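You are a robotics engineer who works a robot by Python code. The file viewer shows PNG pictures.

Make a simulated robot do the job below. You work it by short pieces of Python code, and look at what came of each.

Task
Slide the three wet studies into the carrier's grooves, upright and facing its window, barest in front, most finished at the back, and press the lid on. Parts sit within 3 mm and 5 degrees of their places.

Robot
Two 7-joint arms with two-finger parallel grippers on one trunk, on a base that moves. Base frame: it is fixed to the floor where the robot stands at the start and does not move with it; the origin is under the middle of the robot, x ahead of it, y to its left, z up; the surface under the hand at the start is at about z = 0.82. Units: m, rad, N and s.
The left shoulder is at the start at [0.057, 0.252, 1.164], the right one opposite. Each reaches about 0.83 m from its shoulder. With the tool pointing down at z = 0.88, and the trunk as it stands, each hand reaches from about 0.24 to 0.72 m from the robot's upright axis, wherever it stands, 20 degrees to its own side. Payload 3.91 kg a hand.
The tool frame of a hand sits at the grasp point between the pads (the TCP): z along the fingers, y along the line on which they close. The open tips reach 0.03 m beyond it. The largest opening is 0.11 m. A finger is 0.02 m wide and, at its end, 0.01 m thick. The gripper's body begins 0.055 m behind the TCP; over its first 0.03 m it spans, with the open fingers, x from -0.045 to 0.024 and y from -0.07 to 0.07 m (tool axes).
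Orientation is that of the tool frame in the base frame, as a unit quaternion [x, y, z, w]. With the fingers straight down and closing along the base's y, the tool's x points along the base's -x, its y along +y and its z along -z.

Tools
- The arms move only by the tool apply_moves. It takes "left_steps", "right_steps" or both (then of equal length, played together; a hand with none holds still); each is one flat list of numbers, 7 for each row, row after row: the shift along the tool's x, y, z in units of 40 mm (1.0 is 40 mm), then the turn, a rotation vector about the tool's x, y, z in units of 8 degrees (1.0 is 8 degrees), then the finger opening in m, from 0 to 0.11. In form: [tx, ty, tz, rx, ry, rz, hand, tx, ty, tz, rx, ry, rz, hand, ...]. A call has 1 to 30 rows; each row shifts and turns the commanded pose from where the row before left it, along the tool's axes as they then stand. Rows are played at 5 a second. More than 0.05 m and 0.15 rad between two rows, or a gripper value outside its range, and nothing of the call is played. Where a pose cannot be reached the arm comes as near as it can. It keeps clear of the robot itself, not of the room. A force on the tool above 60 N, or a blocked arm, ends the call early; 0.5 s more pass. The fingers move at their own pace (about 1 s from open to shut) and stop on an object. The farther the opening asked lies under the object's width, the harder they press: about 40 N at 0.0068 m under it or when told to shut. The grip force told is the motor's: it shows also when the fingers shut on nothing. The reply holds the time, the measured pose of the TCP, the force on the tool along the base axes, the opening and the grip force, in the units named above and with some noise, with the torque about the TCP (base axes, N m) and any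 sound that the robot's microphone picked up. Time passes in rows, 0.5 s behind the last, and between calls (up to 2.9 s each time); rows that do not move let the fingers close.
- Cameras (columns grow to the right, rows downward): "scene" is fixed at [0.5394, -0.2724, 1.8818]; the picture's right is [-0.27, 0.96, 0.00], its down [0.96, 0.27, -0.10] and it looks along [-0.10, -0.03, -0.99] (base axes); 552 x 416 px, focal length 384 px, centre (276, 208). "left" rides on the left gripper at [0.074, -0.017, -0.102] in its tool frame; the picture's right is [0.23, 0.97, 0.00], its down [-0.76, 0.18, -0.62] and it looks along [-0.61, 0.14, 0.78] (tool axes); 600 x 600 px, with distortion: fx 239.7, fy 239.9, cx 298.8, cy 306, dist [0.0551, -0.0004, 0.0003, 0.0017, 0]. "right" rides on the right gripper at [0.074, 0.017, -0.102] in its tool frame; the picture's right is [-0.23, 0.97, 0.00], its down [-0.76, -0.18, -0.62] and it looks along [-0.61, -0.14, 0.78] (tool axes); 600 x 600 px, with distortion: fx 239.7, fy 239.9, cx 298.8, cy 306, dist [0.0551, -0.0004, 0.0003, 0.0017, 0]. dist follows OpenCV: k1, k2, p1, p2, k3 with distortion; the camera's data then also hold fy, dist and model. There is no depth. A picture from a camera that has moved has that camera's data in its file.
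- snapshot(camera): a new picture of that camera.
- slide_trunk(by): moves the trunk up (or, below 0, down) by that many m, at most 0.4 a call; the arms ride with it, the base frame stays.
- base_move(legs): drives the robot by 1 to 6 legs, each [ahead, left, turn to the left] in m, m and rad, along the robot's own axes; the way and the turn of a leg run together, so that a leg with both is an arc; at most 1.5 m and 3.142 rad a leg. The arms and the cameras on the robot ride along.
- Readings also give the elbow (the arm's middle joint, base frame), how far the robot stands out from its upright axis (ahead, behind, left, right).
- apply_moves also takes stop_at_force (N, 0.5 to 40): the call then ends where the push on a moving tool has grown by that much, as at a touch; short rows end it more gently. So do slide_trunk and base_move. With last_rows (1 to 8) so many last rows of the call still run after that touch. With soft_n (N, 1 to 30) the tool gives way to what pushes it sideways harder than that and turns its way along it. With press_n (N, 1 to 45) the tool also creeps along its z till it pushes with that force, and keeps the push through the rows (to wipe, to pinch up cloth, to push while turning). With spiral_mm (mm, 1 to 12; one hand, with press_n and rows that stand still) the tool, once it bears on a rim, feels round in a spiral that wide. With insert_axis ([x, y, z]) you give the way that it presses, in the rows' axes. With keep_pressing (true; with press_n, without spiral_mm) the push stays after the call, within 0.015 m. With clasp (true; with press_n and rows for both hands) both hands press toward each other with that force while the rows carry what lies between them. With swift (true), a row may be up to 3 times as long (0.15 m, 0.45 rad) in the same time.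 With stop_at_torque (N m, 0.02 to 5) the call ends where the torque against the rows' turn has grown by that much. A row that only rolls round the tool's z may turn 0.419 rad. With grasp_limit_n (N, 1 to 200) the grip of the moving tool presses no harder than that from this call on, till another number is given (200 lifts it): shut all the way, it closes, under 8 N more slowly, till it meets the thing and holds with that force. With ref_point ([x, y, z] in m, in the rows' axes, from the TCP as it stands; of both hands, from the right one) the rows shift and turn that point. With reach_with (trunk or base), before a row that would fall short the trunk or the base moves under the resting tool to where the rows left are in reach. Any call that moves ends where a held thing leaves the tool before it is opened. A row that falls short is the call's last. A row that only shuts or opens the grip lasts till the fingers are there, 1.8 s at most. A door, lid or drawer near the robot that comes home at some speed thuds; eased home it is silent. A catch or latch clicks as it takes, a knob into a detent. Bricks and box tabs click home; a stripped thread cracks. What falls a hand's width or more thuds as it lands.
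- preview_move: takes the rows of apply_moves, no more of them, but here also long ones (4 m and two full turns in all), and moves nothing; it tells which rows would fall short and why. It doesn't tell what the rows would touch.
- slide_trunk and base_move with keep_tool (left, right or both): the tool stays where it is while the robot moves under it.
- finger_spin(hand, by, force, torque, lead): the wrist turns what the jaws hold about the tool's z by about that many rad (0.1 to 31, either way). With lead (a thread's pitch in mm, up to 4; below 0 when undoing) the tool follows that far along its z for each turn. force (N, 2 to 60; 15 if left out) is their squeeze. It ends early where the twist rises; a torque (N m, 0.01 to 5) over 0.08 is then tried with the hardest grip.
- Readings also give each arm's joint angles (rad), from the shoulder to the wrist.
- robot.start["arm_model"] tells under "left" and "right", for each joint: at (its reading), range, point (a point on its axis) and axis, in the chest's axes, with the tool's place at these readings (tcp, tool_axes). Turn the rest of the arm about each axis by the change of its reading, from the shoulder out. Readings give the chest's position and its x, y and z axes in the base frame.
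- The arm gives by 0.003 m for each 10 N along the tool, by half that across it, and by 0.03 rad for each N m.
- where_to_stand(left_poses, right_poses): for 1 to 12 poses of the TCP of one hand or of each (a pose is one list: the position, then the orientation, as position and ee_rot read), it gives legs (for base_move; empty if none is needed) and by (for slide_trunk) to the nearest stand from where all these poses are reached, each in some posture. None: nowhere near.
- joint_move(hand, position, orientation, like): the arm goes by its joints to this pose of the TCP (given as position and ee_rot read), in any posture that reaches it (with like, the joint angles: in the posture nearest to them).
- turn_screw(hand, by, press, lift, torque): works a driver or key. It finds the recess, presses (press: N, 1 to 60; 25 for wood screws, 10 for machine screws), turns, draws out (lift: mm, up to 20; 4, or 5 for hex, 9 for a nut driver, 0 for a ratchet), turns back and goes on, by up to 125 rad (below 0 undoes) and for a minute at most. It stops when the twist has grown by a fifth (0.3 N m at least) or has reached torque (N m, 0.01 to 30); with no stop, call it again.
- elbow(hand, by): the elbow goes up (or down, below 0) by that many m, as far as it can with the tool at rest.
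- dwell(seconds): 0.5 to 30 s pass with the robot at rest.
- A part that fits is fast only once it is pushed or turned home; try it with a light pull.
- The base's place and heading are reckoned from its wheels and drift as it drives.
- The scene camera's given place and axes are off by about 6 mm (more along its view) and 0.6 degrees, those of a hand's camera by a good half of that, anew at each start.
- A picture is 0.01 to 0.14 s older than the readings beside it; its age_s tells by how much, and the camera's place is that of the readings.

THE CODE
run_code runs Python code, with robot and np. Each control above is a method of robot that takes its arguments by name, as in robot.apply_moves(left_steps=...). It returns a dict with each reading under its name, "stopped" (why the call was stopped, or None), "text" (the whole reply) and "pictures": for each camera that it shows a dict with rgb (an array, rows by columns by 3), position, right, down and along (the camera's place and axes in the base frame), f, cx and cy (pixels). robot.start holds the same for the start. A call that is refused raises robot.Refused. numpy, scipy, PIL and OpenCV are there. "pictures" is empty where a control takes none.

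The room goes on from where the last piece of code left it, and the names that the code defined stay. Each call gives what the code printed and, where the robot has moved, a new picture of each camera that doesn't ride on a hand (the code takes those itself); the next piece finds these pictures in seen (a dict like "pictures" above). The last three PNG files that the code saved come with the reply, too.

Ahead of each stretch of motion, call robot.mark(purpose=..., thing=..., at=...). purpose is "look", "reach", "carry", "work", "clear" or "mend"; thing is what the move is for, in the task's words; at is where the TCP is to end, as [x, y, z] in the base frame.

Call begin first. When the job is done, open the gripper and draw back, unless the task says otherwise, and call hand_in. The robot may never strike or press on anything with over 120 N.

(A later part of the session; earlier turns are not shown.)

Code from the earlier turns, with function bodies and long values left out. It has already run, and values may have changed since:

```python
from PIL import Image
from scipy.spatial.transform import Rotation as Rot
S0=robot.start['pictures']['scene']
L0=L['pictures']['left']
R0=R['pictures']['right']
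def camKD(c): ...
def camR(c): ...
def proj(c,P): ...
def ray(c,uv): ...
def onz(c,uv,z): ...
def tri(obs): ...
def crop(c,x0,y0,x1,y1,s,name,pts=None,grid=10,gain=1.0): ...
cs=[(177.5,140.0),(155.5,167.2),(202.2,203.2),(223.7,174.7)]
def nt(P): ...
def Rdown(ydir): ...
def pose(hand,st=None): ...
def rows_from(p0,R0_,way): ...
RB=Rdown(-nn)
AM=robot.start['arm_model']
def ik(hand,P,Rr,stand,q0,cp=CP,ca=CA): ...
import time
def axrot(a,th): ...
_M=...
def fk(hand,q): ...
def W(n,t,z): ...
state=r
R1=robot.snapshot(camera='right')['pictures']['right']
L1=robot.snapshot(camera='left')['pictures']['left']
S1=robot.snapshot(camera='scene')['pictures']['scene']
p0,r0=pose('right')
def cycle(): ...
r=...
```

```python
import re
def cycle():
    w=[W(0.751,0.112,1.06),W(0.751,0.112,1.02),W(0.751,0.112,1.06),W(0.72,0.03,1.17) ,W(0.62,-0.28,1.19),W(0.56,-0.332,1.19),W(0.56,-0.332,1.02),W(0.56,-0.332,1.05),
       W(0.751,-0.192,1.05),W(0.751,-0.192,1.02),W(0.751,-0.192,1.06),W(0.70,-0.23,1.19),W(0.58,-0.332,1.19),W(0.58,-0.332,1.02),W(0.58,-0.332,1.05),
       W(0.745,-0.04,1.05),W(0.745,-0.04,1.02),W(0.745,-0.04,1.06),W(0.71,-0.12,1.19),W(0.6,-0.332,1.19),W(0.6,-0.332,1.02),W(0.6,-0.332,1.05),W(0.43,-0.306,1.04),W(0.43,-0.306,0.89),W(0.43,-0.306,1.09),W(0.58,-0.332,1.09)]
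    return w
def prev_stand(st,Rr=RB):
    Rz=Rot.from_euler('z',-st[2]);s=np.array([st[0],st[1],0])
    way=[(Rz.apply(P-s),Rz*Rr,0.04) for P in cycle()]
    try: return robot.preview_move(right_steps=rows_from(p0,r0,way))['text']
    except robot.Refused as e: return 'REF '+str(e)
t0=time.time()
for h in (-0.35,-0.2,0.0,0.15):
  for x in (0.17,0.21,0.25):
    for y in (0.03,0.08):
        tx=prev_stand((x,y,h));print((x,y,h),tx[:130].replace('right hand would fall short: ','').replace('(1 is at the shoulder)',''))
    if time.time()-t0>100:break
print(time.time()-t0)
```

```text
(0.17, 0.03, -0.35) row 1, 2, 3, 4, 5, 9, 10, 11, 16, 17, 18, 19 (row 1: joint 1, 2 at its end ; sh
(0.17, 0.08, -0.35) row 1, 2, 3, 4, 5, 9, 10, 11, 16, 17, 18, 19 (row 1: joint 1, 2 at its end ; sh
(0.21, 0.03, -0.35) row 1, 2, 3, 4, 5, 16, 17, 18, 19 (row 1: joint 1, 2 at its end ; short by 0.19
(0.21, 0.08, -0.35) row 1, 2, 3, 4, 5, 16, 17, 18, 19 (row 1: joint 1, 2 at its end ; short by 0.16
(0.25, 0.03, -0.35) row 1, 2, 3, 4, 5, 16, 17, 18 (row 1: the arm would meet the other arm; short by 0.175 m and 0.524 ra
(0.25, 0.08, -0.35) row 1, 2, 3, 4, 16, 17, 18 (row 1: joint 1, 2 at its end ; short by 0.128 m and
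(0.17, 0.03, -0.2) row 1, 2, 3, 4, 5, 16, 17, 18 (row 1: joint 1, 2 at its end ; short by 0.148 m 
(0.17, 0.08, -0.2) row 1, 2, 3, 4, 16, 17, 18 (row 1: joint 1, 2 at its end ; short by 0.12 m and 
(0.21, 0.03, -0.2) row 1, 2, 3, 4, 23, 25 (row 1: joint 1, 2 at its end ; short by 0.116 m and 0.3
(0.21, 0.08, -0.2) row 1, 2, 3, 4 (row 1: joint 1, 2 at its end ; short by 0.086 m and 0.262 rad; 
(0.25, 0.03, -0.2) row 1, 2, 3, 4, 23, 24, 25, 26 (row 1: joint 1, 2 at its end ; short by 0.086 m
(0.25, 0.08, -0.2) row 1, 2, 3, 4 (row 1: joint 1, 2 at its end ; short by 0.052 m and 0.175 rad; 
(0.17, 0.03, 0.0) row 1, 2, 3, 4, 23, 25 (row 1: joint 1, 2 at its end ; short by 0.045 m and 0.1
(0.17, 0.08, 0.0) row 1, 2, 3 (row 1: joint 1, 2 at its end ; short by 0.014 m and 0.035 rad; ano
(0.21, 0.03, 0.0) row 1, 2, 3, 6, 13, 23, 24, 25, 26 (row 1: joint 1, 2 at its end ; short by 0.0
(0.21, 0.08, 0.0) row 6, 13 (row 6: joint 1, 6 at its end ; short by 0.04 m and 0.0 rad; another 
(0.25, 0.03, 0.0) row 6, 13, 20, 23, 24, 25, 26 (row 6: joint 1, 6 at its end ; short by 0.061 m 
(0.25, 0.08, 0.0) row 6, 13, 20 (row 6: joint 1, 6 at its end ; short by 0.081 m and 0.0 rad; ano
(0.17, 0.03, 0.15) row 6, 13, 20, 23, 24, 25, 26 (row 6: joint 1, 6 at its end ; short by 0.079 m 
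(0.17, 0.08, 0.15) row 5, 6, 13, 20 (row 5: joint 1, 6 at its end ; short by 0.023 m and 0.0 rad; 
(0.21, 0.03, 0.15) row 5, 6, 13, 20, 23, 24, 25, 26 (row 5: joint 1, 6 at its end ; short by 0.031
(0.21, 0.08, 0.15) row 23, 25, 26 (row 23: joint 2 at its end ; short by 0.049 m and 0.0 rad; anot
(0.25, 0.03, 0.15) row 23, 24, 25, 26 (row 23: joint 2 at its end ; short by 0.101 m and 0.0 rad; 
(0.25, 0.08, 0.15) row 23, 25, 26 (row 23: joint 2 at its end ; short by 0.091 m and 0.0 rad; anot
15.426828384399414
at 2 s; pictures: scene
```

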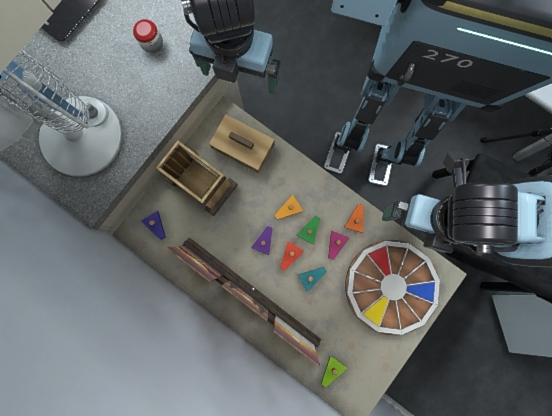

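```python
CP=np.array(state['chest position']);CA=np.array(state['chest axes']).T
RG=np.array(AM['right']['range'])
def fkj(q,hand='right'):
    ax,pt,at=_M[hand];Rm=np.eye(3);t=np.zeros(3);pts=[];axs=[]
    for i in range(7):
        p=pt[i];pts.append(Rm@p+t);axs.append(Rm@ax[i]);Ri=axrot(ax[i],q[i]-at[i]);t=Rm@(p-Ri@p)+t;Rm=Rm@Ri
    P=Rm@np.array(AM[hand]['tcp'])+t;pts=np.array(pts);axs=np.array(axs)
    J=np.vstack([np.cross(axs,P-pts).T,axs.T]);return P,Rm@np.array(AM[hand]['tool_axes']).T,J,pts
def frame(stand):
    Rz=Rot.from_euler('z',stand[2]).as_matrix();return Rz@CP+np.array([stand[0],stand[1],0]),Rz@CA
def step(q,Pc,Rc,it=3):
    for _ in range(it):
        P,Rm,J,pts=fkj(q);E=Rc@Rm.T;e=np.r_[Pc-P,0.5*np.array([E[2,1]-E[1,2],E[0,2]-E[2,0],E[1,0]-E[0,1]])]
        q=q+J.T@np.linalg.solve(J@J.T+1e-5*np.eye(6),e)
    return q,np.linalg.norm(e[:3])
def family(P,Rr,fr,q0,n=40,ds=0.06):
    o,A=fr;Pc=A.T@(np.array(P)-o);Rc=A.T@Rr.as_matrix();q,e=step(q0,Pc,Rc,25)
    if e>1e-3: return []
    out=[q]
    for sg in (1,-1):
        qq=q.copy();prev=None
        for i in range(n):
            J=fkj(qq)[2];v=np.linalg.svd(J)[2][-1]
            if prev is None: v=v*sg*np.sign(v[0])
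            elif v@prev<0:v=-v
            prev=v;qq,e=step(qq+ds*v,Pc,Rc,2)
            if np.minimum(qq-RG[:,0],RG[:,1]-qq).min()<0:break
            out.append(qq)
    return out
def track(q,pts,Rr,fr,dl=0.02):
    o,A=fr;Rc=A.T@Rr.as_matrix();qs=[q]
    for a,b in zip(pts[:-1],pts[1:]):
        k=max(1,int(np.ceil(np.linalg.norm(b-a)/dl)))
        for i in range(1,k+1):
            q,e=step(q,A.T@(a+(b-a)*i/k-o),Rc,2);qs.append(q)
    qs=np.array(qs);m=np.minimum(qs-RG[:,0],RG[:,1]-qs);return qs,m.min(),m.min(0).argmin()+1
qlow=np.array([1.9,0.8,-1.6,1.5,1.7,-1.56,-0.43])
path3=[W(0.751,0.112,1.02),W(0.751,0.112,1.06),W(0.72,0.03,1.17),W(0.62,-0.28,1.19),W(0.56,-0.332,1.19),W(0.56,-0.332,1.02)]
path1=[W(0.751,-0.192,1.02),W(0.751,-0.192,1.06),W(0.70,-0.23,1.19),W(0.58,-0.332,1.19),W(0.58,-0.332,1.02)]
pathl=[W(0.43,-0.306,0.89),W(0.43,-0.306,1.09),W(0.58,-0.332,1.09),W(0.58,-0.332,1.03)]
t0=time.time()
for stand in [(0.21,0.08,-0.2),(0.2,0.07,-0.1),(0.19,0.07,0),(0.21,0.08,0),(0.21,0.08,-0.3)]:
    fr=frame(stand)
    for nm,pa,sd in (('P3',path3,qlow),('P1',path1,np.array([1.7,1.2,-1.48,1.45,1.54,-1.56,-1.06])),('lid',pathl,np.array([1.3,2.1,-1.5,2.2,1.5,-0.9,-1.2]))):
        fam=family(pa[0],RB,fr,sd,n=20,ds=0.15);res=[]
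        for q in fam[::2]:
            qs,m,j=track(q,pa,RB,fr);res.append((m,j,q,qs[-1]))
        res.sort(key=lambda x:-x[0])
        if res: print(stand,nm,f'{res[0][0]:.2f} j{res[0][1]}',np.round(res[0][2],2),np.round(res[0][3],2),'n ok',sum(r[0]>0.05 for r in res),len(res))
print(time.time()-t0)
```

```text
(0.21, 0.08, -0.2) P3 0.05 j6 [ 1.56  0.34 -1.39  1.15  1.37 -1.62 -0.61] [ 1.48  1.69 -1.47  1.93  1.55 -1.42 -1.16] n ok 0 11
(0.21, 0.08, -0.2) P1 0.06 j6 [ 2.04  0.92 -2.2   1.34  1.85 -1.25 -1.08] [ 2.48  1.67 -2.39  1.86  1.49 -1.52 -1.18] n ok 5 10
(0.21, 0.08, -0.2) lid 0.14 j4 [ 0.23  1.89 -1.01  2.21  1.22 -0.64 -0.77] [-0.    2.03 -0.34  1.86  1.93 -0.98 -1.26] n ok 11 19
(0.2, 0.07, -0.1) P3 0.05 j6 [ 1.56  0.46 -1.39  1.24  1.39 -1.62 -0.54] [ 1.55  1.84 -1.56  2.    1.55 -1.4  -1.13] n ok 1 10
(0.2, 0.07, -0.1) P1 0.04 j6 [ 1.54  1.13 -1.41  1.44  1.49 -1.54 -0.99] [ 1.63  1.78 -1.61  1.94  1.54 -1.43 -1.14] n ok 0 11
(0.2, 0.07, -0.1) lid 0.08 j4 [ 0.57  1.93 -1.4   2.26  1.14 -0.64 -0.7 ] [ 0.4   1.99 -0.7   1.94  1.83 -1.03 -1.19] n ok 8 17
(0.19, 0.07, 0) P3 0.05 j6 [ 1.49  0.59 -1.28  1.33  1.33 -1.67 -0.5 ] [ 1.53  1.98 -1.57  2.03  1.56 -1.36 -1.14] n ok 0 10
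(0.19, 0.07, 0) P1 0.03 j6 [ 1.52  1.28 -1.41  1.51  1.51 -1.52 -0.97] [ 1.69  1.93 -1.67  1.97  1.53 -1.44 -1.15] n ok 0 11
(0.19, 0.07, 0) lid 0.06 j4 [ 1.05  2.03 -1.85  2.28  1.12 -0.71 -0.78] [ 0.87  2.   -1.11  1.97  1.75 -1.13 -1.18] n ok 6 16
(0.21, 0.08, 0) P3 0.05 j6 [ 1.47  0.66 -1.28  1.45  1.35 -1.67 -0.46] [ 1.57  2.04 -1.61  2.04  1.55 -1.38 -1.2 ] n ok 1 10
(0.21, 0.08, 0) P1 0.03 j6 [ 1.51  1.34 -1.41  1.57  1.52 -1.5  -0.98] [ 1.71  1.99 -1.68  1.98  1.53 -1.44 -1.2 ] n ok 0 12
(0.21, 0.08, 0) lid 0.07 j4 [ 1.61  2.23 -2.17  2.27  1.14 -1.   -1.06] [ 1.4   1.99 -1.46  1.98  1.62 -1.34 -1.21] n ok 4 16
(0.21, 0.08, -0.3) P3 0.17 j6 [ 1.89  0.11 -2.08  0.97  1.99 -1.27 -0.75] [ 2.38  1.49 -2.38  1.85  1.57 -1.4  -1.16] n ok 4 15
(0.21, 0.08, -0.3) P1 0.17 j6 [ 1.88  0.78 -1.97  1.19  1.78 -1.33 -1.13] [ 2.12  1.44 -2.12  1.78  1.58 -1.4  -1.18] n ok 5 11
(0.21, 0.08, -0.3) lid 0.19 j4 [-0.08  1.82 -0.58  2.16  1.28 -0.75 -0.83] [-0.33  2.13 -0.04  1.78  2.02 -0.93 -1.3 ] n ok 14 15
3.4758176803588867
at 2 s; pictures: none, as the robot has not moved
```

```python
for z in (0.8,0.9,1.0): print(z,onz(S1,(385,75),z),onz(S1,(470,108),z))
crop(S1,320,0,552,200,5,'a.png',gain=1.8,grid=20)
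qhigh=np.array([-0.8,2.3,1.2,1.5,1.7,-1.4,-0.5])
t0=time.time()
for stand in [(0.21,0.08,-0.3),(0.21,0.08,-0.37),(0.2,0.09,-0.3),(0.22,0.1,-0.37),(0.19,0.1,-0.3),(0.2,0.06,-0.3),(0.23,0.07,-0.37)]:
    fr=frame(stand);print(stand,nt([stand[0],stand[1],0]))
    for nm,pa,sd in (('P3',path3,qlow),('P1',path1,np.array([1.7,1.2,-1.48,1.45,1.54,-1.56,-1.06])),('lid',pathl,np.array([1.3,2.1,-1.5,2.2,1.5,-0.9,-1.2]))):
        fam=family(pa[0],RB,fr,sd,n=20,ds=0.15);res=[]
        for q in fam[::2]:
            qs,m,j=track(q,pa,RB,fr);res.append((m,j,q,qs[-1]))
        res.sort(key=lambda x:-x[0])
        if res: print('   ',nm,f'{res[0][0]:.2f} j{res[0][1]}',np.round(res[0][2],2),np.round(res[0][3],2),'n ok',sum(r[0]>0.05 for r in res),len(res))
print(time.time()-t0)
```

```text
0.8 [-0.0335 -0.1025  0.8   ] [-0.0041  0.1602  0.8   ]
0.9 [ 0.0194 -0.1182  0.9   ] [0.0461 0.1202 0.9   ]
1.0 [ 0.0724 -0.1339  1.    ] [0.0964 0.0802 1.    ]
(0.21, 0.08, -0.3) [0.1665 0.1509 0.    ]
    P3 0.17 j6 [ 1.89  0.11 -2.08  0.97  1.99 -1.27 -0.75] [ 2.38  1.49 -2.38  1.85  1.57 -1.4  -1.16] n ok 4 15
    P1 0.17 j6 [ 1.88  0.78 -1.97  1.19  1.78 -1.33 -1.13] [ 2.12  1.44 -2.12  1.78  1.58 -1.4  -1.18] n ok 5 11
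    lid 0.19 j4 [-0.08  1.82 -0.58  2.16  1.28 -0.75 -0.83] [-0.33  2.13 -0.04  1.78  2.02 -0.93 -1.3 ] n ok 14 15
(0.21, 0.08, -0.37) [0.1665 0.1509 0.    ]
    P3 0.21 j3 [ 1.86 -0.01 -2.08  0.81  2.02 -1.3  -0.84] [ 2.3   1.34 -2.35  1.79  1.64 -1.32 -1.17] n ok 4 14
    P1 0.24 j6 [ 1.86  0.64 -1.97  1.08  1.82 -1.34 -1.19] [ 2.08  1.31 -2.11  1.72  1.63 -1.35 -1.19] n ok 5 11
    lid 0.24 j4 [-0.26  1.68 -0.25  2.12  1.27 -0.95 -0.92] [-0.5   2.18  0.15  1.72  2.04 -0.96 -1.32] n ok 14 15
(0.2, 0.09, -0.3) [0.1536 0.1566 0.    ]
    P3 0.19 j3 [ 1.87  0.09 -2.08  0.88  2.01 -1.29 -0.81] [ 2.36  1.45 -2.38  1.79  1.6  -1.37 -1.19] n ok 4 15
    P1 0.19 j6 [ 1.87  0.74 -1.97  1.1   1.8  -1.34 -1.18] [ 2.11  1.41 -2.12  1.72  1.6  -1.38 -1.21] n ok 5 11
    lid 0.24 j4 [-0.07  1.79 -0.55  2.11  1.32 -0.8  -0.89] [-0.39  2.12  0.02  1.72  2.03 -0.97 -1.33] n ok 14 15
(0.22, 0.1, -0.37) [0.1685 0.1732 0.    ]
    P3 0.22 j3 [ 1.88  0.06 -2.08  0.9   2.01 -1.28 -0.82] [ 2.3   1.37 -2.35  1.75  1.64 -1.33 -1.24] n ok 4 15
    P1 0.23 j6 [ 1.86  0.68 -1.97  1.06  1.82 -1.34 -1.23] [ 2.08  1.33 -2.11  1.67  1.63 -1.36 -1.26] n ok 5 11
    lid 0.29 j4 [-0.05  1.7  -0.47  2.07  1.32 -0.91 -1.  ] [-0.49  2.13  0.15  1.67  2.02 -0.99 -1.37] n ok 14 15
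(0.19, 0.1, -0.3) [0.1406 0.1623 0.    ]
    P3 0.19 j3 [ 1.85  0.07 -2.08  0.78  2.02 -1.31 -0.88] [ 2.33  1.41 -2.37  1.73  1.63 -1.35 -1.22] n ok 4 15
    P1 0.21 j6 [ 1.85  0.7  -1.97  1.    1.83 -1.35 -1.25] [ 2.1   1.37 -2.13  1.65  1.63 -1.37 -1.24] n ok 5 12
    lid 0.29 j4 [-0.06  1.75 -0.51  2.07  1.35 -0.85 -0.94] [-0.45  2.11  0.09  1.66  2.04 -0.99 -1.36] n ok 15 15
(0.2, 0.06, -0.3) [0.1645 0.1286 0.    ]
    P3 0.18 j3 [ 1.87  0.04 -2.08  0.88  2.01 -1.29 -0.76] [ 2.37  1.45 -2.38  1.89  1.58 -1.38 -1.09] n ok 4 15
    P1 0.19 j6 [ 1.88  0.74 -1.97  1.2   1.78 -1.33 -1.09] [ 2.11  1.41 -2.12  1.82  1.58 -1.39 -1.11] n ok 5 11
    lid 0.15 j4 [-0.28  1.86 -0.39  2.2   1.23 -0.74 -0.71] [-0.36  2.2  -0.03  1.82  2.06 -0.88 -1.26] n ok 14 15
(0.23, 0.07, -0.37) [0.1888 0.1489 0.    ]
    P3 0.21 j3 [ 1.9   0.04 -2.07  0.99  2.   -1.26 -0.73] [ 2.33  1.42 -2.36  1.88  1.6  -1.36 -1.15] n ok 4 12
    P1 0.21 j6 [ 1.88  0.72 -1.97  1.23  1.78 -1.32 -1.11] [ 2.1   1.38 -2.11  1.8   1.6  -1.38 -1.16] n ok 5 10
    lid 0.17 j4 [-0.28  1.83 -0.37  2.18  1.25 -0.77 -0.82] [-0.4   2.21  0.02  1.81  2.06 -0.89 -1.31] n ok 14 15
4.662217617034912
at 2 s; pictures: a.png
```

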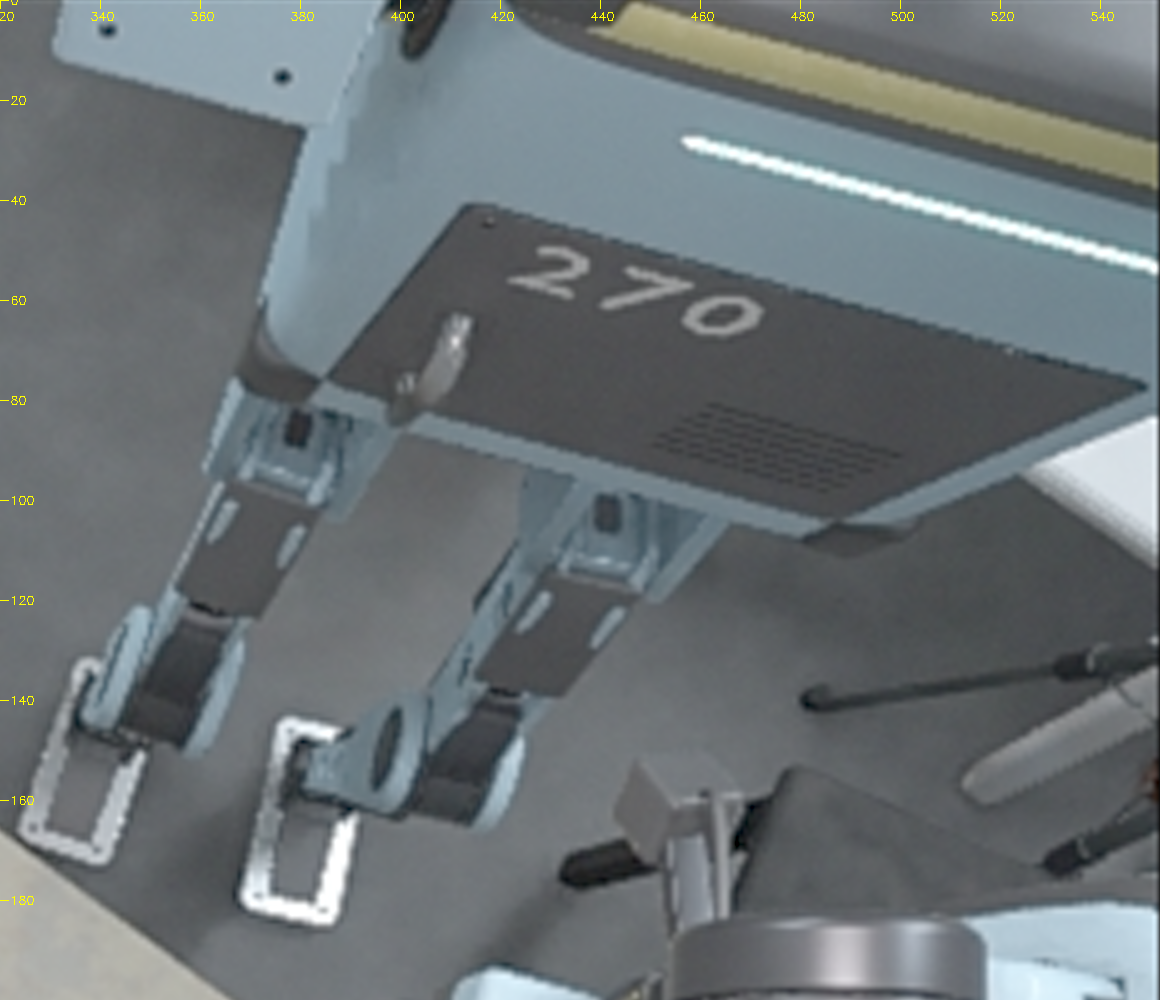

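```python
robot.mark(purpose='reach',thing='barest study',at=[0.74,-0.169,1.02])
r=robot.base_move(legs=[[0.207,0.122,-0.335]]);state=r;print(r['text'])
R2=robot.snapshot(camera='right')['pictures']['right'];L2=robot.snapshot(camera='left')['pictures']['left']
Image.fromarray(np.hstack([L2['rgb'],R2['rgb']])).resize((2000,1000),Image.LANCZOS).save('a.png')
```

```text
clock: 7.6
left_position: [0.5878, -0.0749, 1.227]
left_ee_rot: [0.131, 0.991, -0.001, 0.002]
left_force: [0.8, 0.3, 0.1]
left_wrist_torque: [0.01, 0.0, 0.0]
left_gripper_width: 0.1102
left_gripper_force: 0.1
left_joint angles: [1.801, 0.0, -1.136, 1.351, 1.541, -2.009, 1.36]
left_elbow: [0.5708, 0.2053, 1.2866]
right_position: [0.3401, -0.396, 1.2619]
right_ee_rot: [0.131, 0.991, 0.002, 0.001]
right_force: [-0.1, 0.1, -0.2]
right_wrist_torque: [0.01, -0.03, 0.02]
right_gripper_width: 0.11
right_gripper_force: 0.0
right_joint angles: [0.443, 2.042, 0.101, 2.108, 2.169, -1.656, 0.522]
right_elbow: [0.0378, -0.4518, 1.4105]
trunk travel left (down, up): [-0.505, 0.009]
robot x, y, heading: [0.1851, 0.0763, -0.264]
stands out: [0.475, 0.28, 0.317, 0.627]
chest position: [0.1748, 0.0794, 1.2562]
chest axes: [[0.9531, -0.2553, -0.1626], [0.2587, 0.9659, 0.0], [0.1571, -0.0421, 0.9867]]
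stops so far: 1
stopped in leg 1: the robot was blocked (the scanner: something stands in the base's way); the commanded pose is now the measured one
at 8 s; pictures: scene, a.png
```

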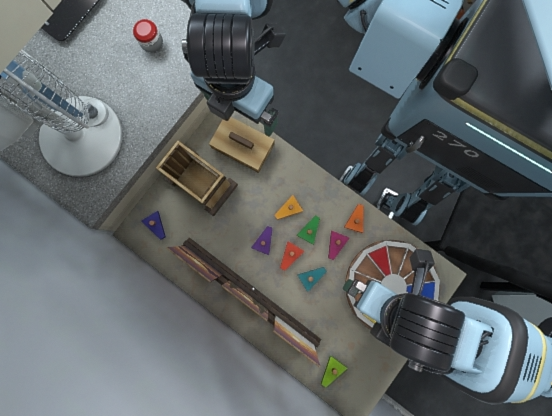

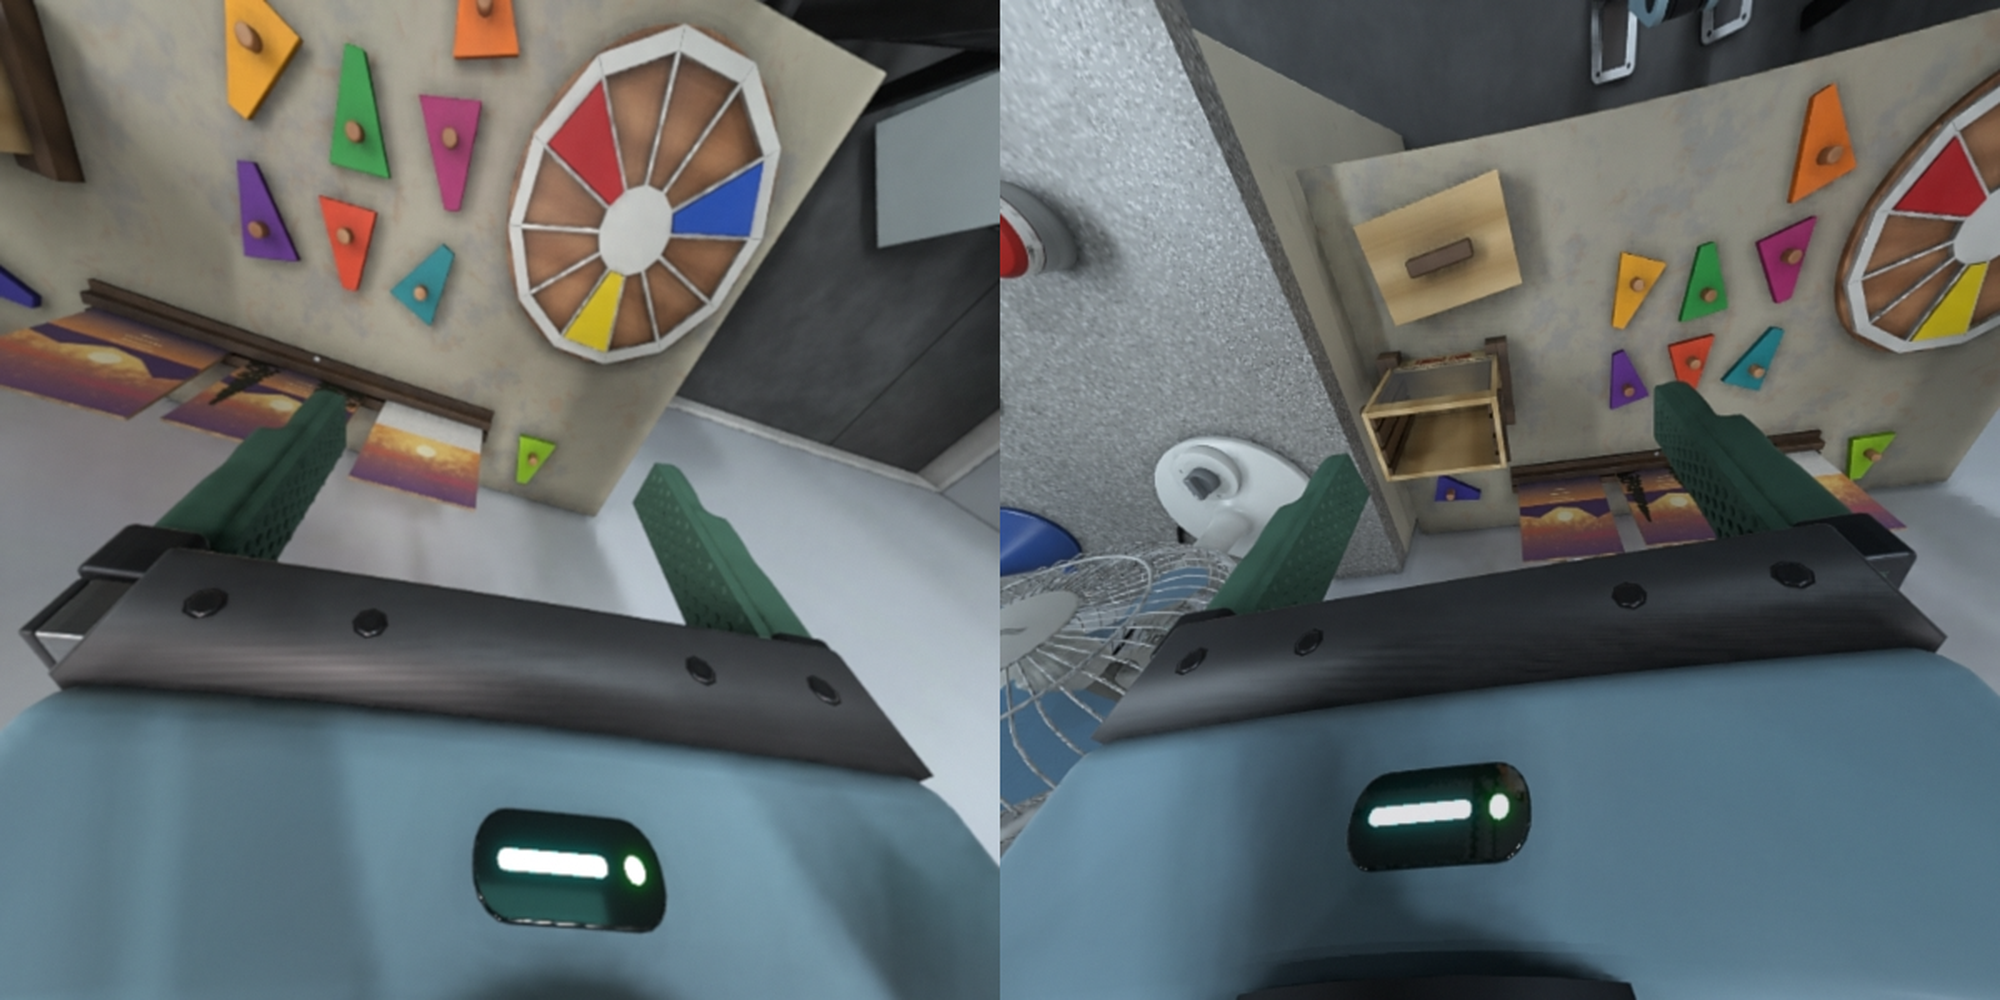

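```python
S2=seen['scene']
def curframe(): return np.array(state['chest position']),np.array(state['chest axes']).T
fr=curframe()
path2=[W(0.745,-0.04,1.02),W(0.745,-0.04,1.06),W(0.71,-0.12,1.19),W(0.6,-0.332,1.19),W(0.6,-0.332,1.02)]
for nm,pa,sd in (('P3',path3,qlow),('P1',path1,np.array([1.7,1.2,-1.48,1.45,1.54,-1.56,-1.06])),('P2',path2,qlow),('lid',pathl,np.array([1.3,2.1,-1.5,2.2,1.5,-0.9,-1.2]))):
    fam=family(pa[0],RB,fr,sd,n=20,ds=0.15);res=[]
    for q in fam:
        qs,m,j=track(q,pa,RB,fr);res.append((m,j,q,qs[-1]))
    res.sort(key=lambda x:-x[0])
    for x in res[:4]: print('   ',nm,f'{x[0]:.2f} j{x[1]}',np.round(x[2],2),np.round(x[3],2))
print(robot.where_to_stand(right_poses=[list(W(0.751,0.112,z))+list(RB.as_quat()) for z in (1.02,1.06)])['text'])
crop(L2,0,170,310,320,5,'a.png',gain=1.2)
crop(R2,200,180,330,300,10,'b.png',gain=1.5)
crop(R2,290,240,560,350,6,'c.png',gain=1.3)
```

```text
P3 0.17 j3 [ 1.85  0.07 -2.08  0.8   2.02 -1.31 -0.83] [ 2.38  1.47 -2.39  1.82  1.59 -1.38 -1.14]
    P3 0.17 j6 [ 1.82  0.09 -1.98  0.8   1.92 -1.35 -0.81] [ 2.24  1.48 -2.23  1.82  1.57 -1.4  -1.14]
    P3 0.14 j6 [ 1.78  0.1  -1.88  0.8   1.82 -1.38 -0.8 ] [ 2.1   1.49 -2.08  1.82  1.56 -1.42 -1.14]
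    P3 0.13 j6 [ 1.74  0.11 -1.78  0.8   1.73 -1.43 -0.79] [ 1.96  1.5  -1.94  1.82  1.55 -1.43 -1.14]
    P1 0.21 j6 [ 1.91  0.73 -2.08  1.1   1.88 -1.29 -1.17] [ 2.23  1.41 -2.26  1.74  1.61 -1.36 -1.16]
    P1 0.19 j6 [ 1.86  0.75 -1.97  1.1   1.8  -1.34 -1.15] [ 2.12  1.42 -2.13  1.74  1.59 -1.39 -1.16]
    P1 0.16 j6 [ 1.81  0.76 -1.86  1.1   1.73 -1.38 -1.15] [ 2.    1.43 -2.    1.74  1.58 -1.41 -1.16]
    P1 0.16 j3 [ 1.96  0.71 -2.19  1.1   1.95 -1.25 -1.18] [ 2.35  1.39 -2.41  1.74  1.64 -1.33 -1.16]
    P2 0.26 j6 [ 1.93  0.47 -2.1   1.15  1.92 -1.25 -0.88] [ 2.24  1.34 -2.3   1.67  1.66 -1.32 -1.18]
    P2 0.23 j6 [ 1.88  0.5  -2.    1.15  1.84 -1.3  -0.87] [ 2.13  1.36 -2.16  1.67  1.63 -1.36 -1.18]
    P2 0.20 j6 [ 1.83  0.51 -1.89  1.15  1.76 -1.35 -0.86] [ 2.02  1.37 -2.03  1.67  1.61 -1.38 -1.18]
    P2 0.17 j6 [ 1.77  0.53 -1.79  1.15  1.68 -1.4  -0.85] [ 1.91  1.38 -1.9   1.67  1.59 -1.41 -1.18]
    lid 0.21 j4 [ 0.04  1.75 -0.63  2.14  1.28 -0.84 -0.82] [-0.37  2.07  0.04  1.75  1.96 -1.   -1.25]
    lid 0.21 j4 [-0.07  1.78 -0.55  2.14  1.28 -0.8  -0.81] [-0.36  2.11  0.    1.75  2.01 -0.96 -1.27]
    lid 0.21 j4 [ 0.15  1.73 -0.72  2.14  1.27 -0.87 -0.84] [-0.38  2.02  0.1   1.75  1.91 -1.06 -1.23]
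    lid 0.21 j4 [-0.18  1.83 -0.48  2.14  1.29 -0.75 -0.79] [-0.37  2.15 -0.03  1.75  2.05 -0.93 -1.29]
legs: [[0.0, -0.075, 0.0], [0.0, 0.0, 0.524]]
by: 0.0
at 8 s; pictures: scene, a.png, b.png, c.png
```

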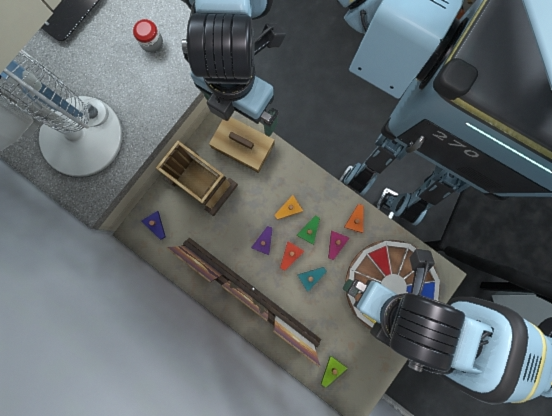

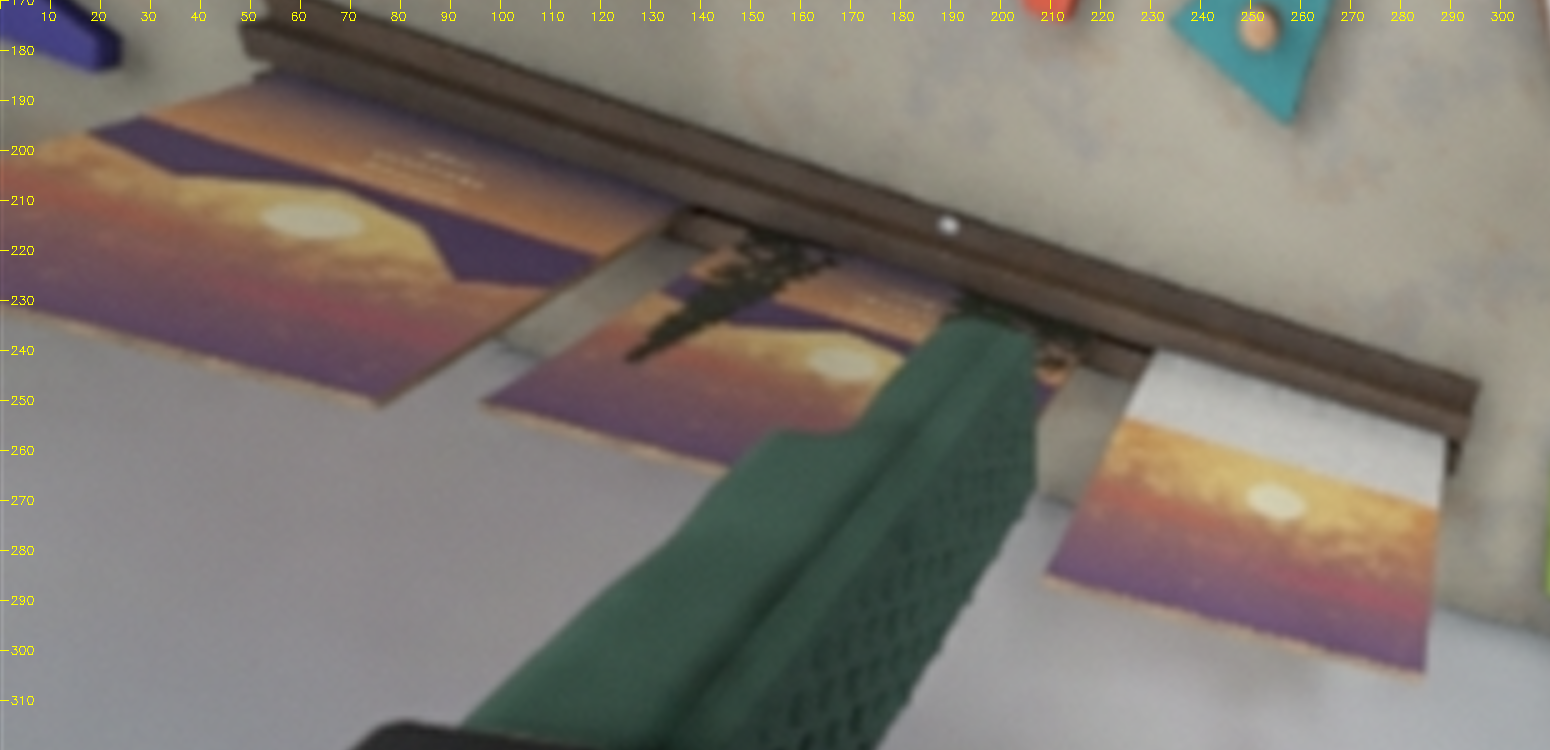

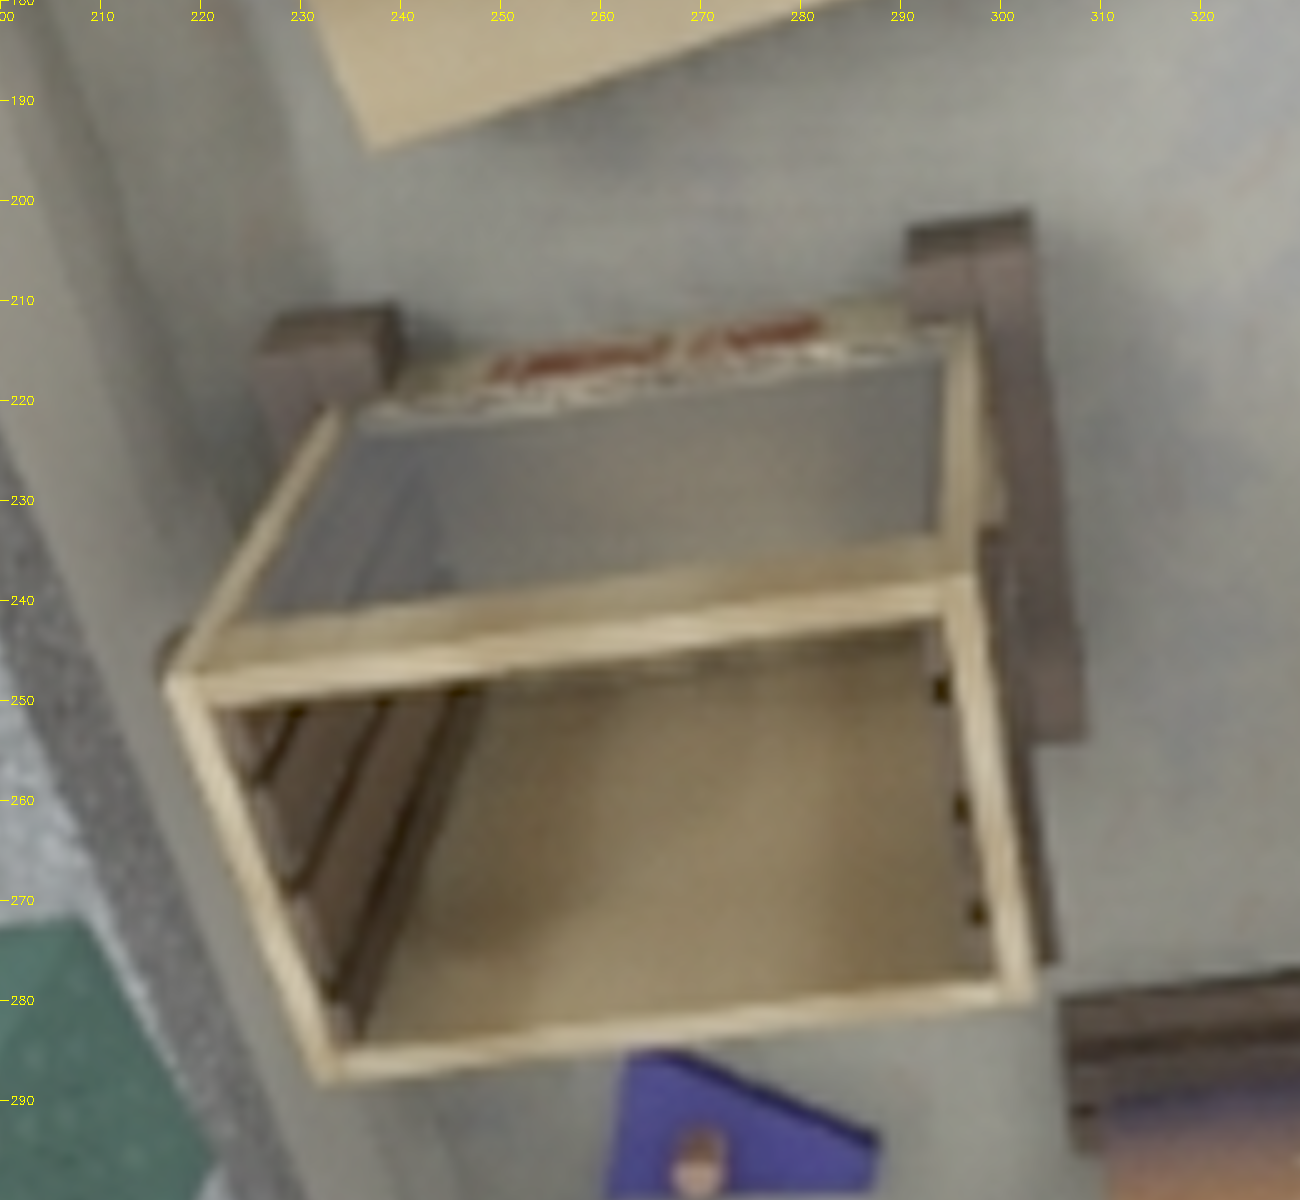

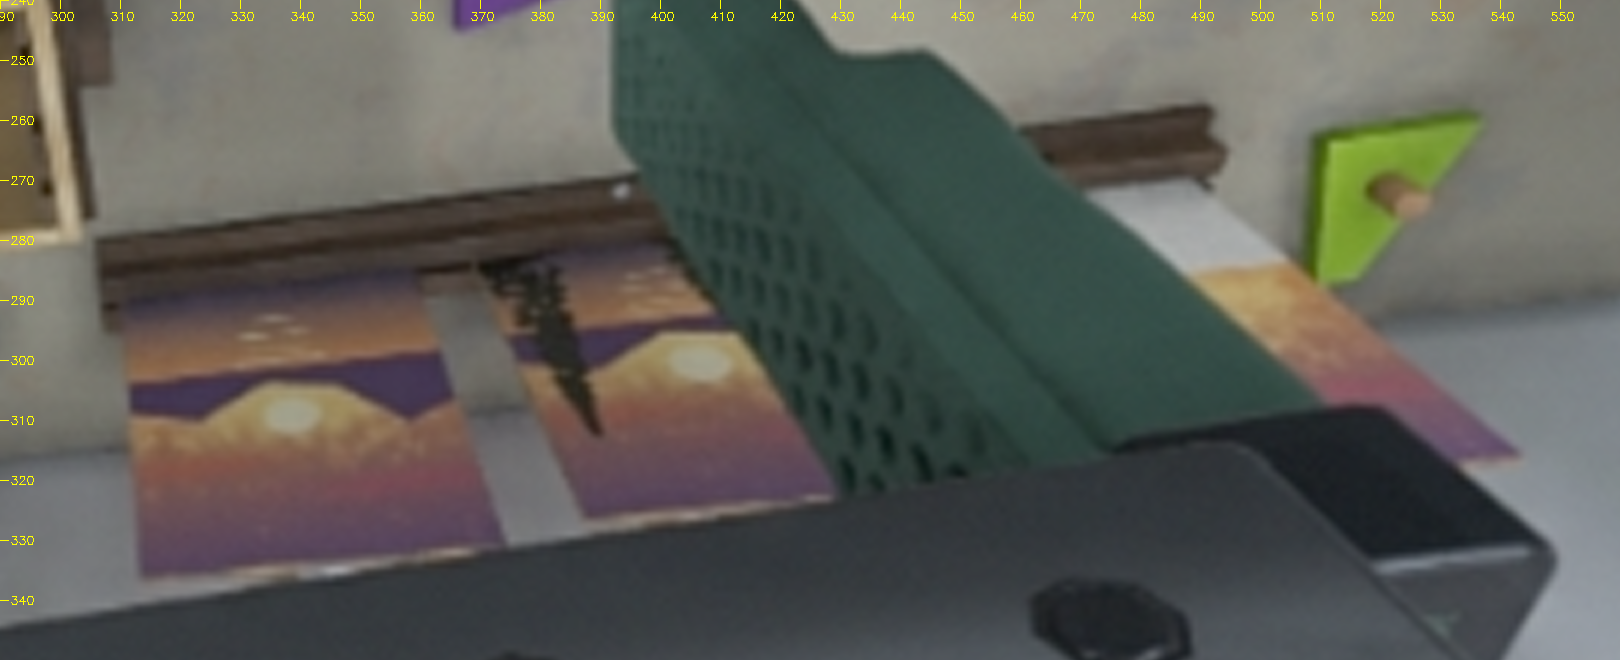

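```python
# features seen before and after the drive
obs={'p1a':[(S0,(167.3,246.9)),(R2,(313.3,336.5))],
'p1b':[(S0,(210,282.1)),(L2,(75.8,251.5))],
'p2a':[(S0,(221.3,285.6)),(L2,(96,251)),(R2,(387,327)),(L0,(11.6,323.5))],
'p3a':[(S0,(272.9,331.3)),(L2,(208.3,286.3))],
'p3b':[(S0,(319.8,365.6)),(L2,(285,305.7)),(R2,(544,316.3))],
'dot':[(S0,(252.9,288.4)),(R0,(377,324.6)),(R2,(393.6,271.7)),(L2,(189.7,215))],
'cA':[(S0,cs[0]),(R2,(216.3,248))],'cB':[(S0,cs[1]),(R2,(232,288.7))],'cC':[(S0,cs[2]),(R2,(303.7,280))],'cD':[(S0,cs[3]),(R2,(297.5,237.5))]}
for k,v in obs.items():
    P,e=tri(v);print(k,nt(P),np.round(e,4))
print('p2a after',nt(tri(obs['p2a'][1:3])[0]),'p3b after',nt(tri(obs['p3b'][1:3])[0]),'dot after',nt(tri(obs['dot'][2:])[0]),'dot before',nt(tri(obs['dot'][:2])[0]))
o,A=curframe();q0=np.array(state['right_joint angles'])
fam=family(W(0.749,0.112,1.075),RB,curframe(),qlow,n=20,ds=0.1)
for q in fam[::3]: print(np.round(q,2),nt(A@fkj(q)[3][3]+o))
```

```text
p1a [ 0.7478 -0.2516  1.0141] [0.0016 0.0016]
p1b [ 0.7553 -0.1271  1.0047] [0.003 0.003]
p2a [ 0.7442 -0.1013  1.0071] [0.0028 0.0032 0.0016 0.0017]
p3a [0.7545 0.0513 1.0043] [0.0026 0.0026]
p3b [0.7478 0.1783 1.0095] [0.0036 0.0027 0.0015]
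dot [ 0.7285 -0.0374  0.8267] [0.0038 0.0023 0.0033 0.0029]
cA [ 0.5411 -0.394   0.9953] [0.002 0.002]
cB [ 0.6233 -0.3937  0.9943] [0.0029 0.0029]
cC [ 0.6235 -0.257   0.989 ] [0.0007 0.0007]
cD [ 0.54   -0.258   0.9926] [0.0005 0.0005]
p2a after [ 0.7463 -0.099   1.0057] p3b after [0.7491 0.1813 1.008 ] dot after [ 0.7292 -0.0348  0.8289] dot before [ 0.7264 -0.0404  0.827 ]
[ 1.79  0.13 -1.66  0.83  1.66 -1.55 -0.77] [ 0.5144 -0.0885  1.2687]
[ 1.87  0.12 -1.86  0.83  1.85 -1.47 -0.78] [ 0.5125 -0.0848  1.2892]
[ 1.94  0.09 -2.05  0.83  2.04 -1.39 -0.81] [ 0.5092 -0.0774  1.3084]
[ 2.01  0.05 -2.25  0.83  2.24 -1.31 -0.86] [ 0.5045 -0.0664  1.3254]
[ 2.07 -0.01 -2.44  0.83  2.44 -1.25 -0.92] [ 0.4988 -0.0527  1.3396]
[ 1.76  0.13 -1.59  0.83  1.6  -1.58 -0.76] [ 0.5147 -0.0888  1.2617]
[ 1.68  0.13 -1.39  0.83  1.41 -1.67 -0.77] [ 0.5145 -0.0871  1.2409]
[ 1.6   0.11 -1.19  0.83  1.22 -1.75 -0.79] [ 0.5127 -0.0815  1.2208]
[ 1.53  0.07 -0.99  0.83  1.03 -1.83 -0.83] [ 0.5094 -0.0722  1.2025]
[ 1.47  0.02 -0.8   0.83  0.83 -1.89 -0.88] [ 0.5049 -0.0598  1.1867]
[ 1.42 -0.04 -0.62  0.83  0.62 -1.95 -0.95] [ 0.4993 -0.045   1.1741]
[ 1.38 -0.1  -0.44  0.83  0.41 -1.99 -1.03] [ 0.493  -0.0283  1.165 ]
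at 8 s; pictures: none, as the robot has not moved
```

```python
qT=np.array([1.92,0.10,-2.0,0.83,1.99,-1.41,-0.80])
def jpath(qa,qb,n=10):
    o,A=curframe()
    for s in np.linspace(0,1,n+1):
        P,Rm,J,pts=fkj(qa+(qb-qa)*s);z=A@Rm[:,2]
        print(f'{s:.1f}',nt(A@P+o),'tilt',round(np.degrees(np.arccos(-z[2])),1),'elbow',nt(A@pts[3]+o),'wrist',nt(A@pts[5]+o))
jpath(q0,qT)
from scipy.spatial.transform import Slerp
def smooth_path(p0,r0,ways,g0,g1=None,vmax=0.036,wmax=0.11,n=None,ease=True,gspan=(0,1)):
    # ways: list of positions (Catmull-like corner rounding), last orientation r1
    pts=[np.array(p0,float)]+[np.array(w,float) for w in ways['p']]
    rad=ways.get('rad',0.04);dense=[pts[0]]
    for i in range(1,len(pts)-1):
        a,b,c=pts[i-1],pts[i],pts[i+1];rr=rad[i-1] if hasattr(rad,'__len__') else rad
        d1=min(rr,np.linalg.norm(b-a)/2);d2=min(rr,np.linalg.norm(c-b)/2)
        s=b+(a-b)/np.linalg.norm(a-b)*d1;e=b+(c-b)/np.linalg.norm(c-b)*d2
        for u in np.linspace(0,1,12): dense.append((1-u)**2*s+2*u*(1-u)*b+u*u*e)
    dense.append(pts[-1]);dense=np.array(dense)
    sl=np.r_[0,np.cumsum(np.linalg.norm(np.diff(dense,axis=0),axis=1)+1e-12)]
    r1=ways.get('r',r0);ang=(r0.inv()*r1).magnitude()
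    if n is None: n=int(np.ceil(max(sl[-1]/vmax,ang/wmax,1)))+(2 if ease else 0)
    wt=np.ones(n)
    if ease and n>=4: wt[0]=0.4;wt[-1]=0.25;wt[1]=min(wt[1],0.8);wt[-2]=min(wt[-2],0.6)
    u=np.cumsum(wt)/wt.sum();u[-1]=1
    S=Slerp([0,1],Rot.concatenate([r0,r1]));g1=g0 if g1 is None else g1
    rs=ways.get('rspan',(0,1))
    return [(np.array([np.interp(x*sl[-1],sl,dense[:,k]) for k in range(3)]),S(np.clip((x-rs[0])/(rs[1]-rs[0]),0,1)),g0+(g1-g0)*np.clip((x-gspan[0])/(gspan[1]-gspan[0]),0,1)) for x in u]
pl,rl=pose('left');pr,rr=pose('right')
wl=smooth_path(pl,rl,dict(p=[W(0.49,0.39,1.17)]),0.11,n=9)
Rmid=Rot.from_euler('z',np.radians(42))*Rdown(rr.as_matrix()[:,1]*[1,1,0])
wr=smooth_path(pr,rr,dict(p=[W(0.56,-0.17,1.19)],r=Rmid),0.11,0.04,n=9)
print(robot.preview_move(left_steps=rows_from(pl,rl,wl),right_steps=rows_from(pr,rr,wr))['text'])
o,A=curframe();q=q0.copy()
for P,Q,g in wr: q,e=step(q,A.T@(P-o),A.T@Q.as_matrix())
print(q);jpath(q,qT)
```

```text
0.0 [ 0.4609 -0.2455  1.2624] tilt 0.3 elbow [ 0.2003 -0.4055  1.409 ] wrist [ 0.4609 -0.2459  1.4525]
0.1 [ 0.489  -0.2705  1.2305] tilt 14.2 elbow [ 0.2076 -0.4307  1.3453] wrist [ 0.486  -0.317   1.4147]
0.2 [ 0.5226 -0.2746  1.1864] tilt 26.3 elbow [ 0.232  -0.4395  1.2837] wrist [ 0.5208 -0.3587  1.3568]
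0.3 [ 0.5604 -0.2532  1.1383] tilt 35.8 elbow [ 0.2712 -0.4318  1.2311] wrist [ 0.5661 -0.3643  1.2924]
0.4 [ 0.5983 -0.2075  1.0944] tilt 42.2 elbow [ 0.3207 -0.4084  1.193 ] wrist [ 0.6172 -0.3338  1.2351]
0.5 [ 0.6313 -0.1445  1.0597] tilt 45.0 elbow [ 0.3745 -0.3714  1.1729] wrist [ 0.6667 -0.2742  1.194 ]
0.6 [ 0.6566 -0.0748  1.0359] tilt 43.8 elbow [ 0.4261 -0.3232  1.1718] wrist [ 0.7075 -0.1962  1.173 ]
0.7 [ 0.6757 -0.0092  1.0228] tilt 38.5 elbow [ 0.4696 -0.2669  1.1883] wrist [ 0.7356 -0.1114  1.1714]
0.8 [0.6941 0.0443 1.0211] tilt 29.2 elbow [ 0.4999 -0.2058  1.219 ] wrist [ 0.751  -0.0291  1.187 ]
0.9 [0.7178 0.0831 1.0354] tilt 16.3 elbow [ 0.5139 -0.1426  1.2589] wrist [0.7553 0.0454 1.2179]
1.0 [0.7485 0.1106 1.0734] tilt 0.4 elbow [ 0.5104 -0.0802  1.3023] wrist [0.7495 0.1111 1.2635]
every row is in reach
[-0.2501  2.2195  0.4816  1.9723  2.1134 -1.3358 -0.1069]
0.0 [ 0.56 -0.17  1.19] tilt 0.3 elbow [ 0.3186 -0.3538  1.4366] wrist [ 0.5601 -0.17    1.3801]
0.1 [ 0.5688 -0.2569  1.1847] tilt 9.6 elbow [ 0.2713 -0.4011  1.3915] wrist [ 0.5573 -0.2865  1.3721]
0.2 [ 0.5688 -0.3128  1.1453] tilt 19.9 elbow [ 0.2455 -0.4301  1.3273] wrist [ 0.5491 -0.3745  1.324 ]
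0.3 [ 0.5755 -0.3243  1.0842] tilt 30.1 elbow [ 0.2469 -0.4383  1.2564] wrist [ 0.5548 -0.4172  1.2487]
0.4 [ 0.595  -0.2894  1.0215] tilt 38.9 elbow [ 0.2754 -0.4255  1.1924] wrist [ 0.5828 -0.4081  1.1694]
0.5 [ 0.6228 -0.2181  0.975 ] tilt 45.0 elbow [ 0.325  -0.3934  1.1476] wrist [ 0.6286 -0.3524  1.1094]
0.6 [ 0.6499 -0.1284  0.9526] tilt 46.9 elbow [ 0.3853 -0.3451  1.13  ] wrist [ 0.6794 -0.2641  1.0824]
0.7 [ 0.6717 -0.0401  0.9527] tilt 43.4 elbow [ 0.444 -0.285  1.142] wrist [ 0.7218 -0.1607  1.0907]
0.8 [0.6911 0.0318 0.9709] tilt 34.1 elbow [ 0.4894 -0.2179  1.1804] wrist [ 0.7484 -0.0582  1.1282]
0.9 [0.7158 0.0809 1.0082] tilt 19.4 elbow [ 0.513  -0.1484  1.2374] wrist [0.7574 0.0335 1.1874]
1.0 [0.7485 0.1106 1.0734] tilt 0.4 elbow [ 0.5104 -0.0802  1.3023] wrist [0.7495 0.1111 1.2635]
at 8 s; pictures: scene
```

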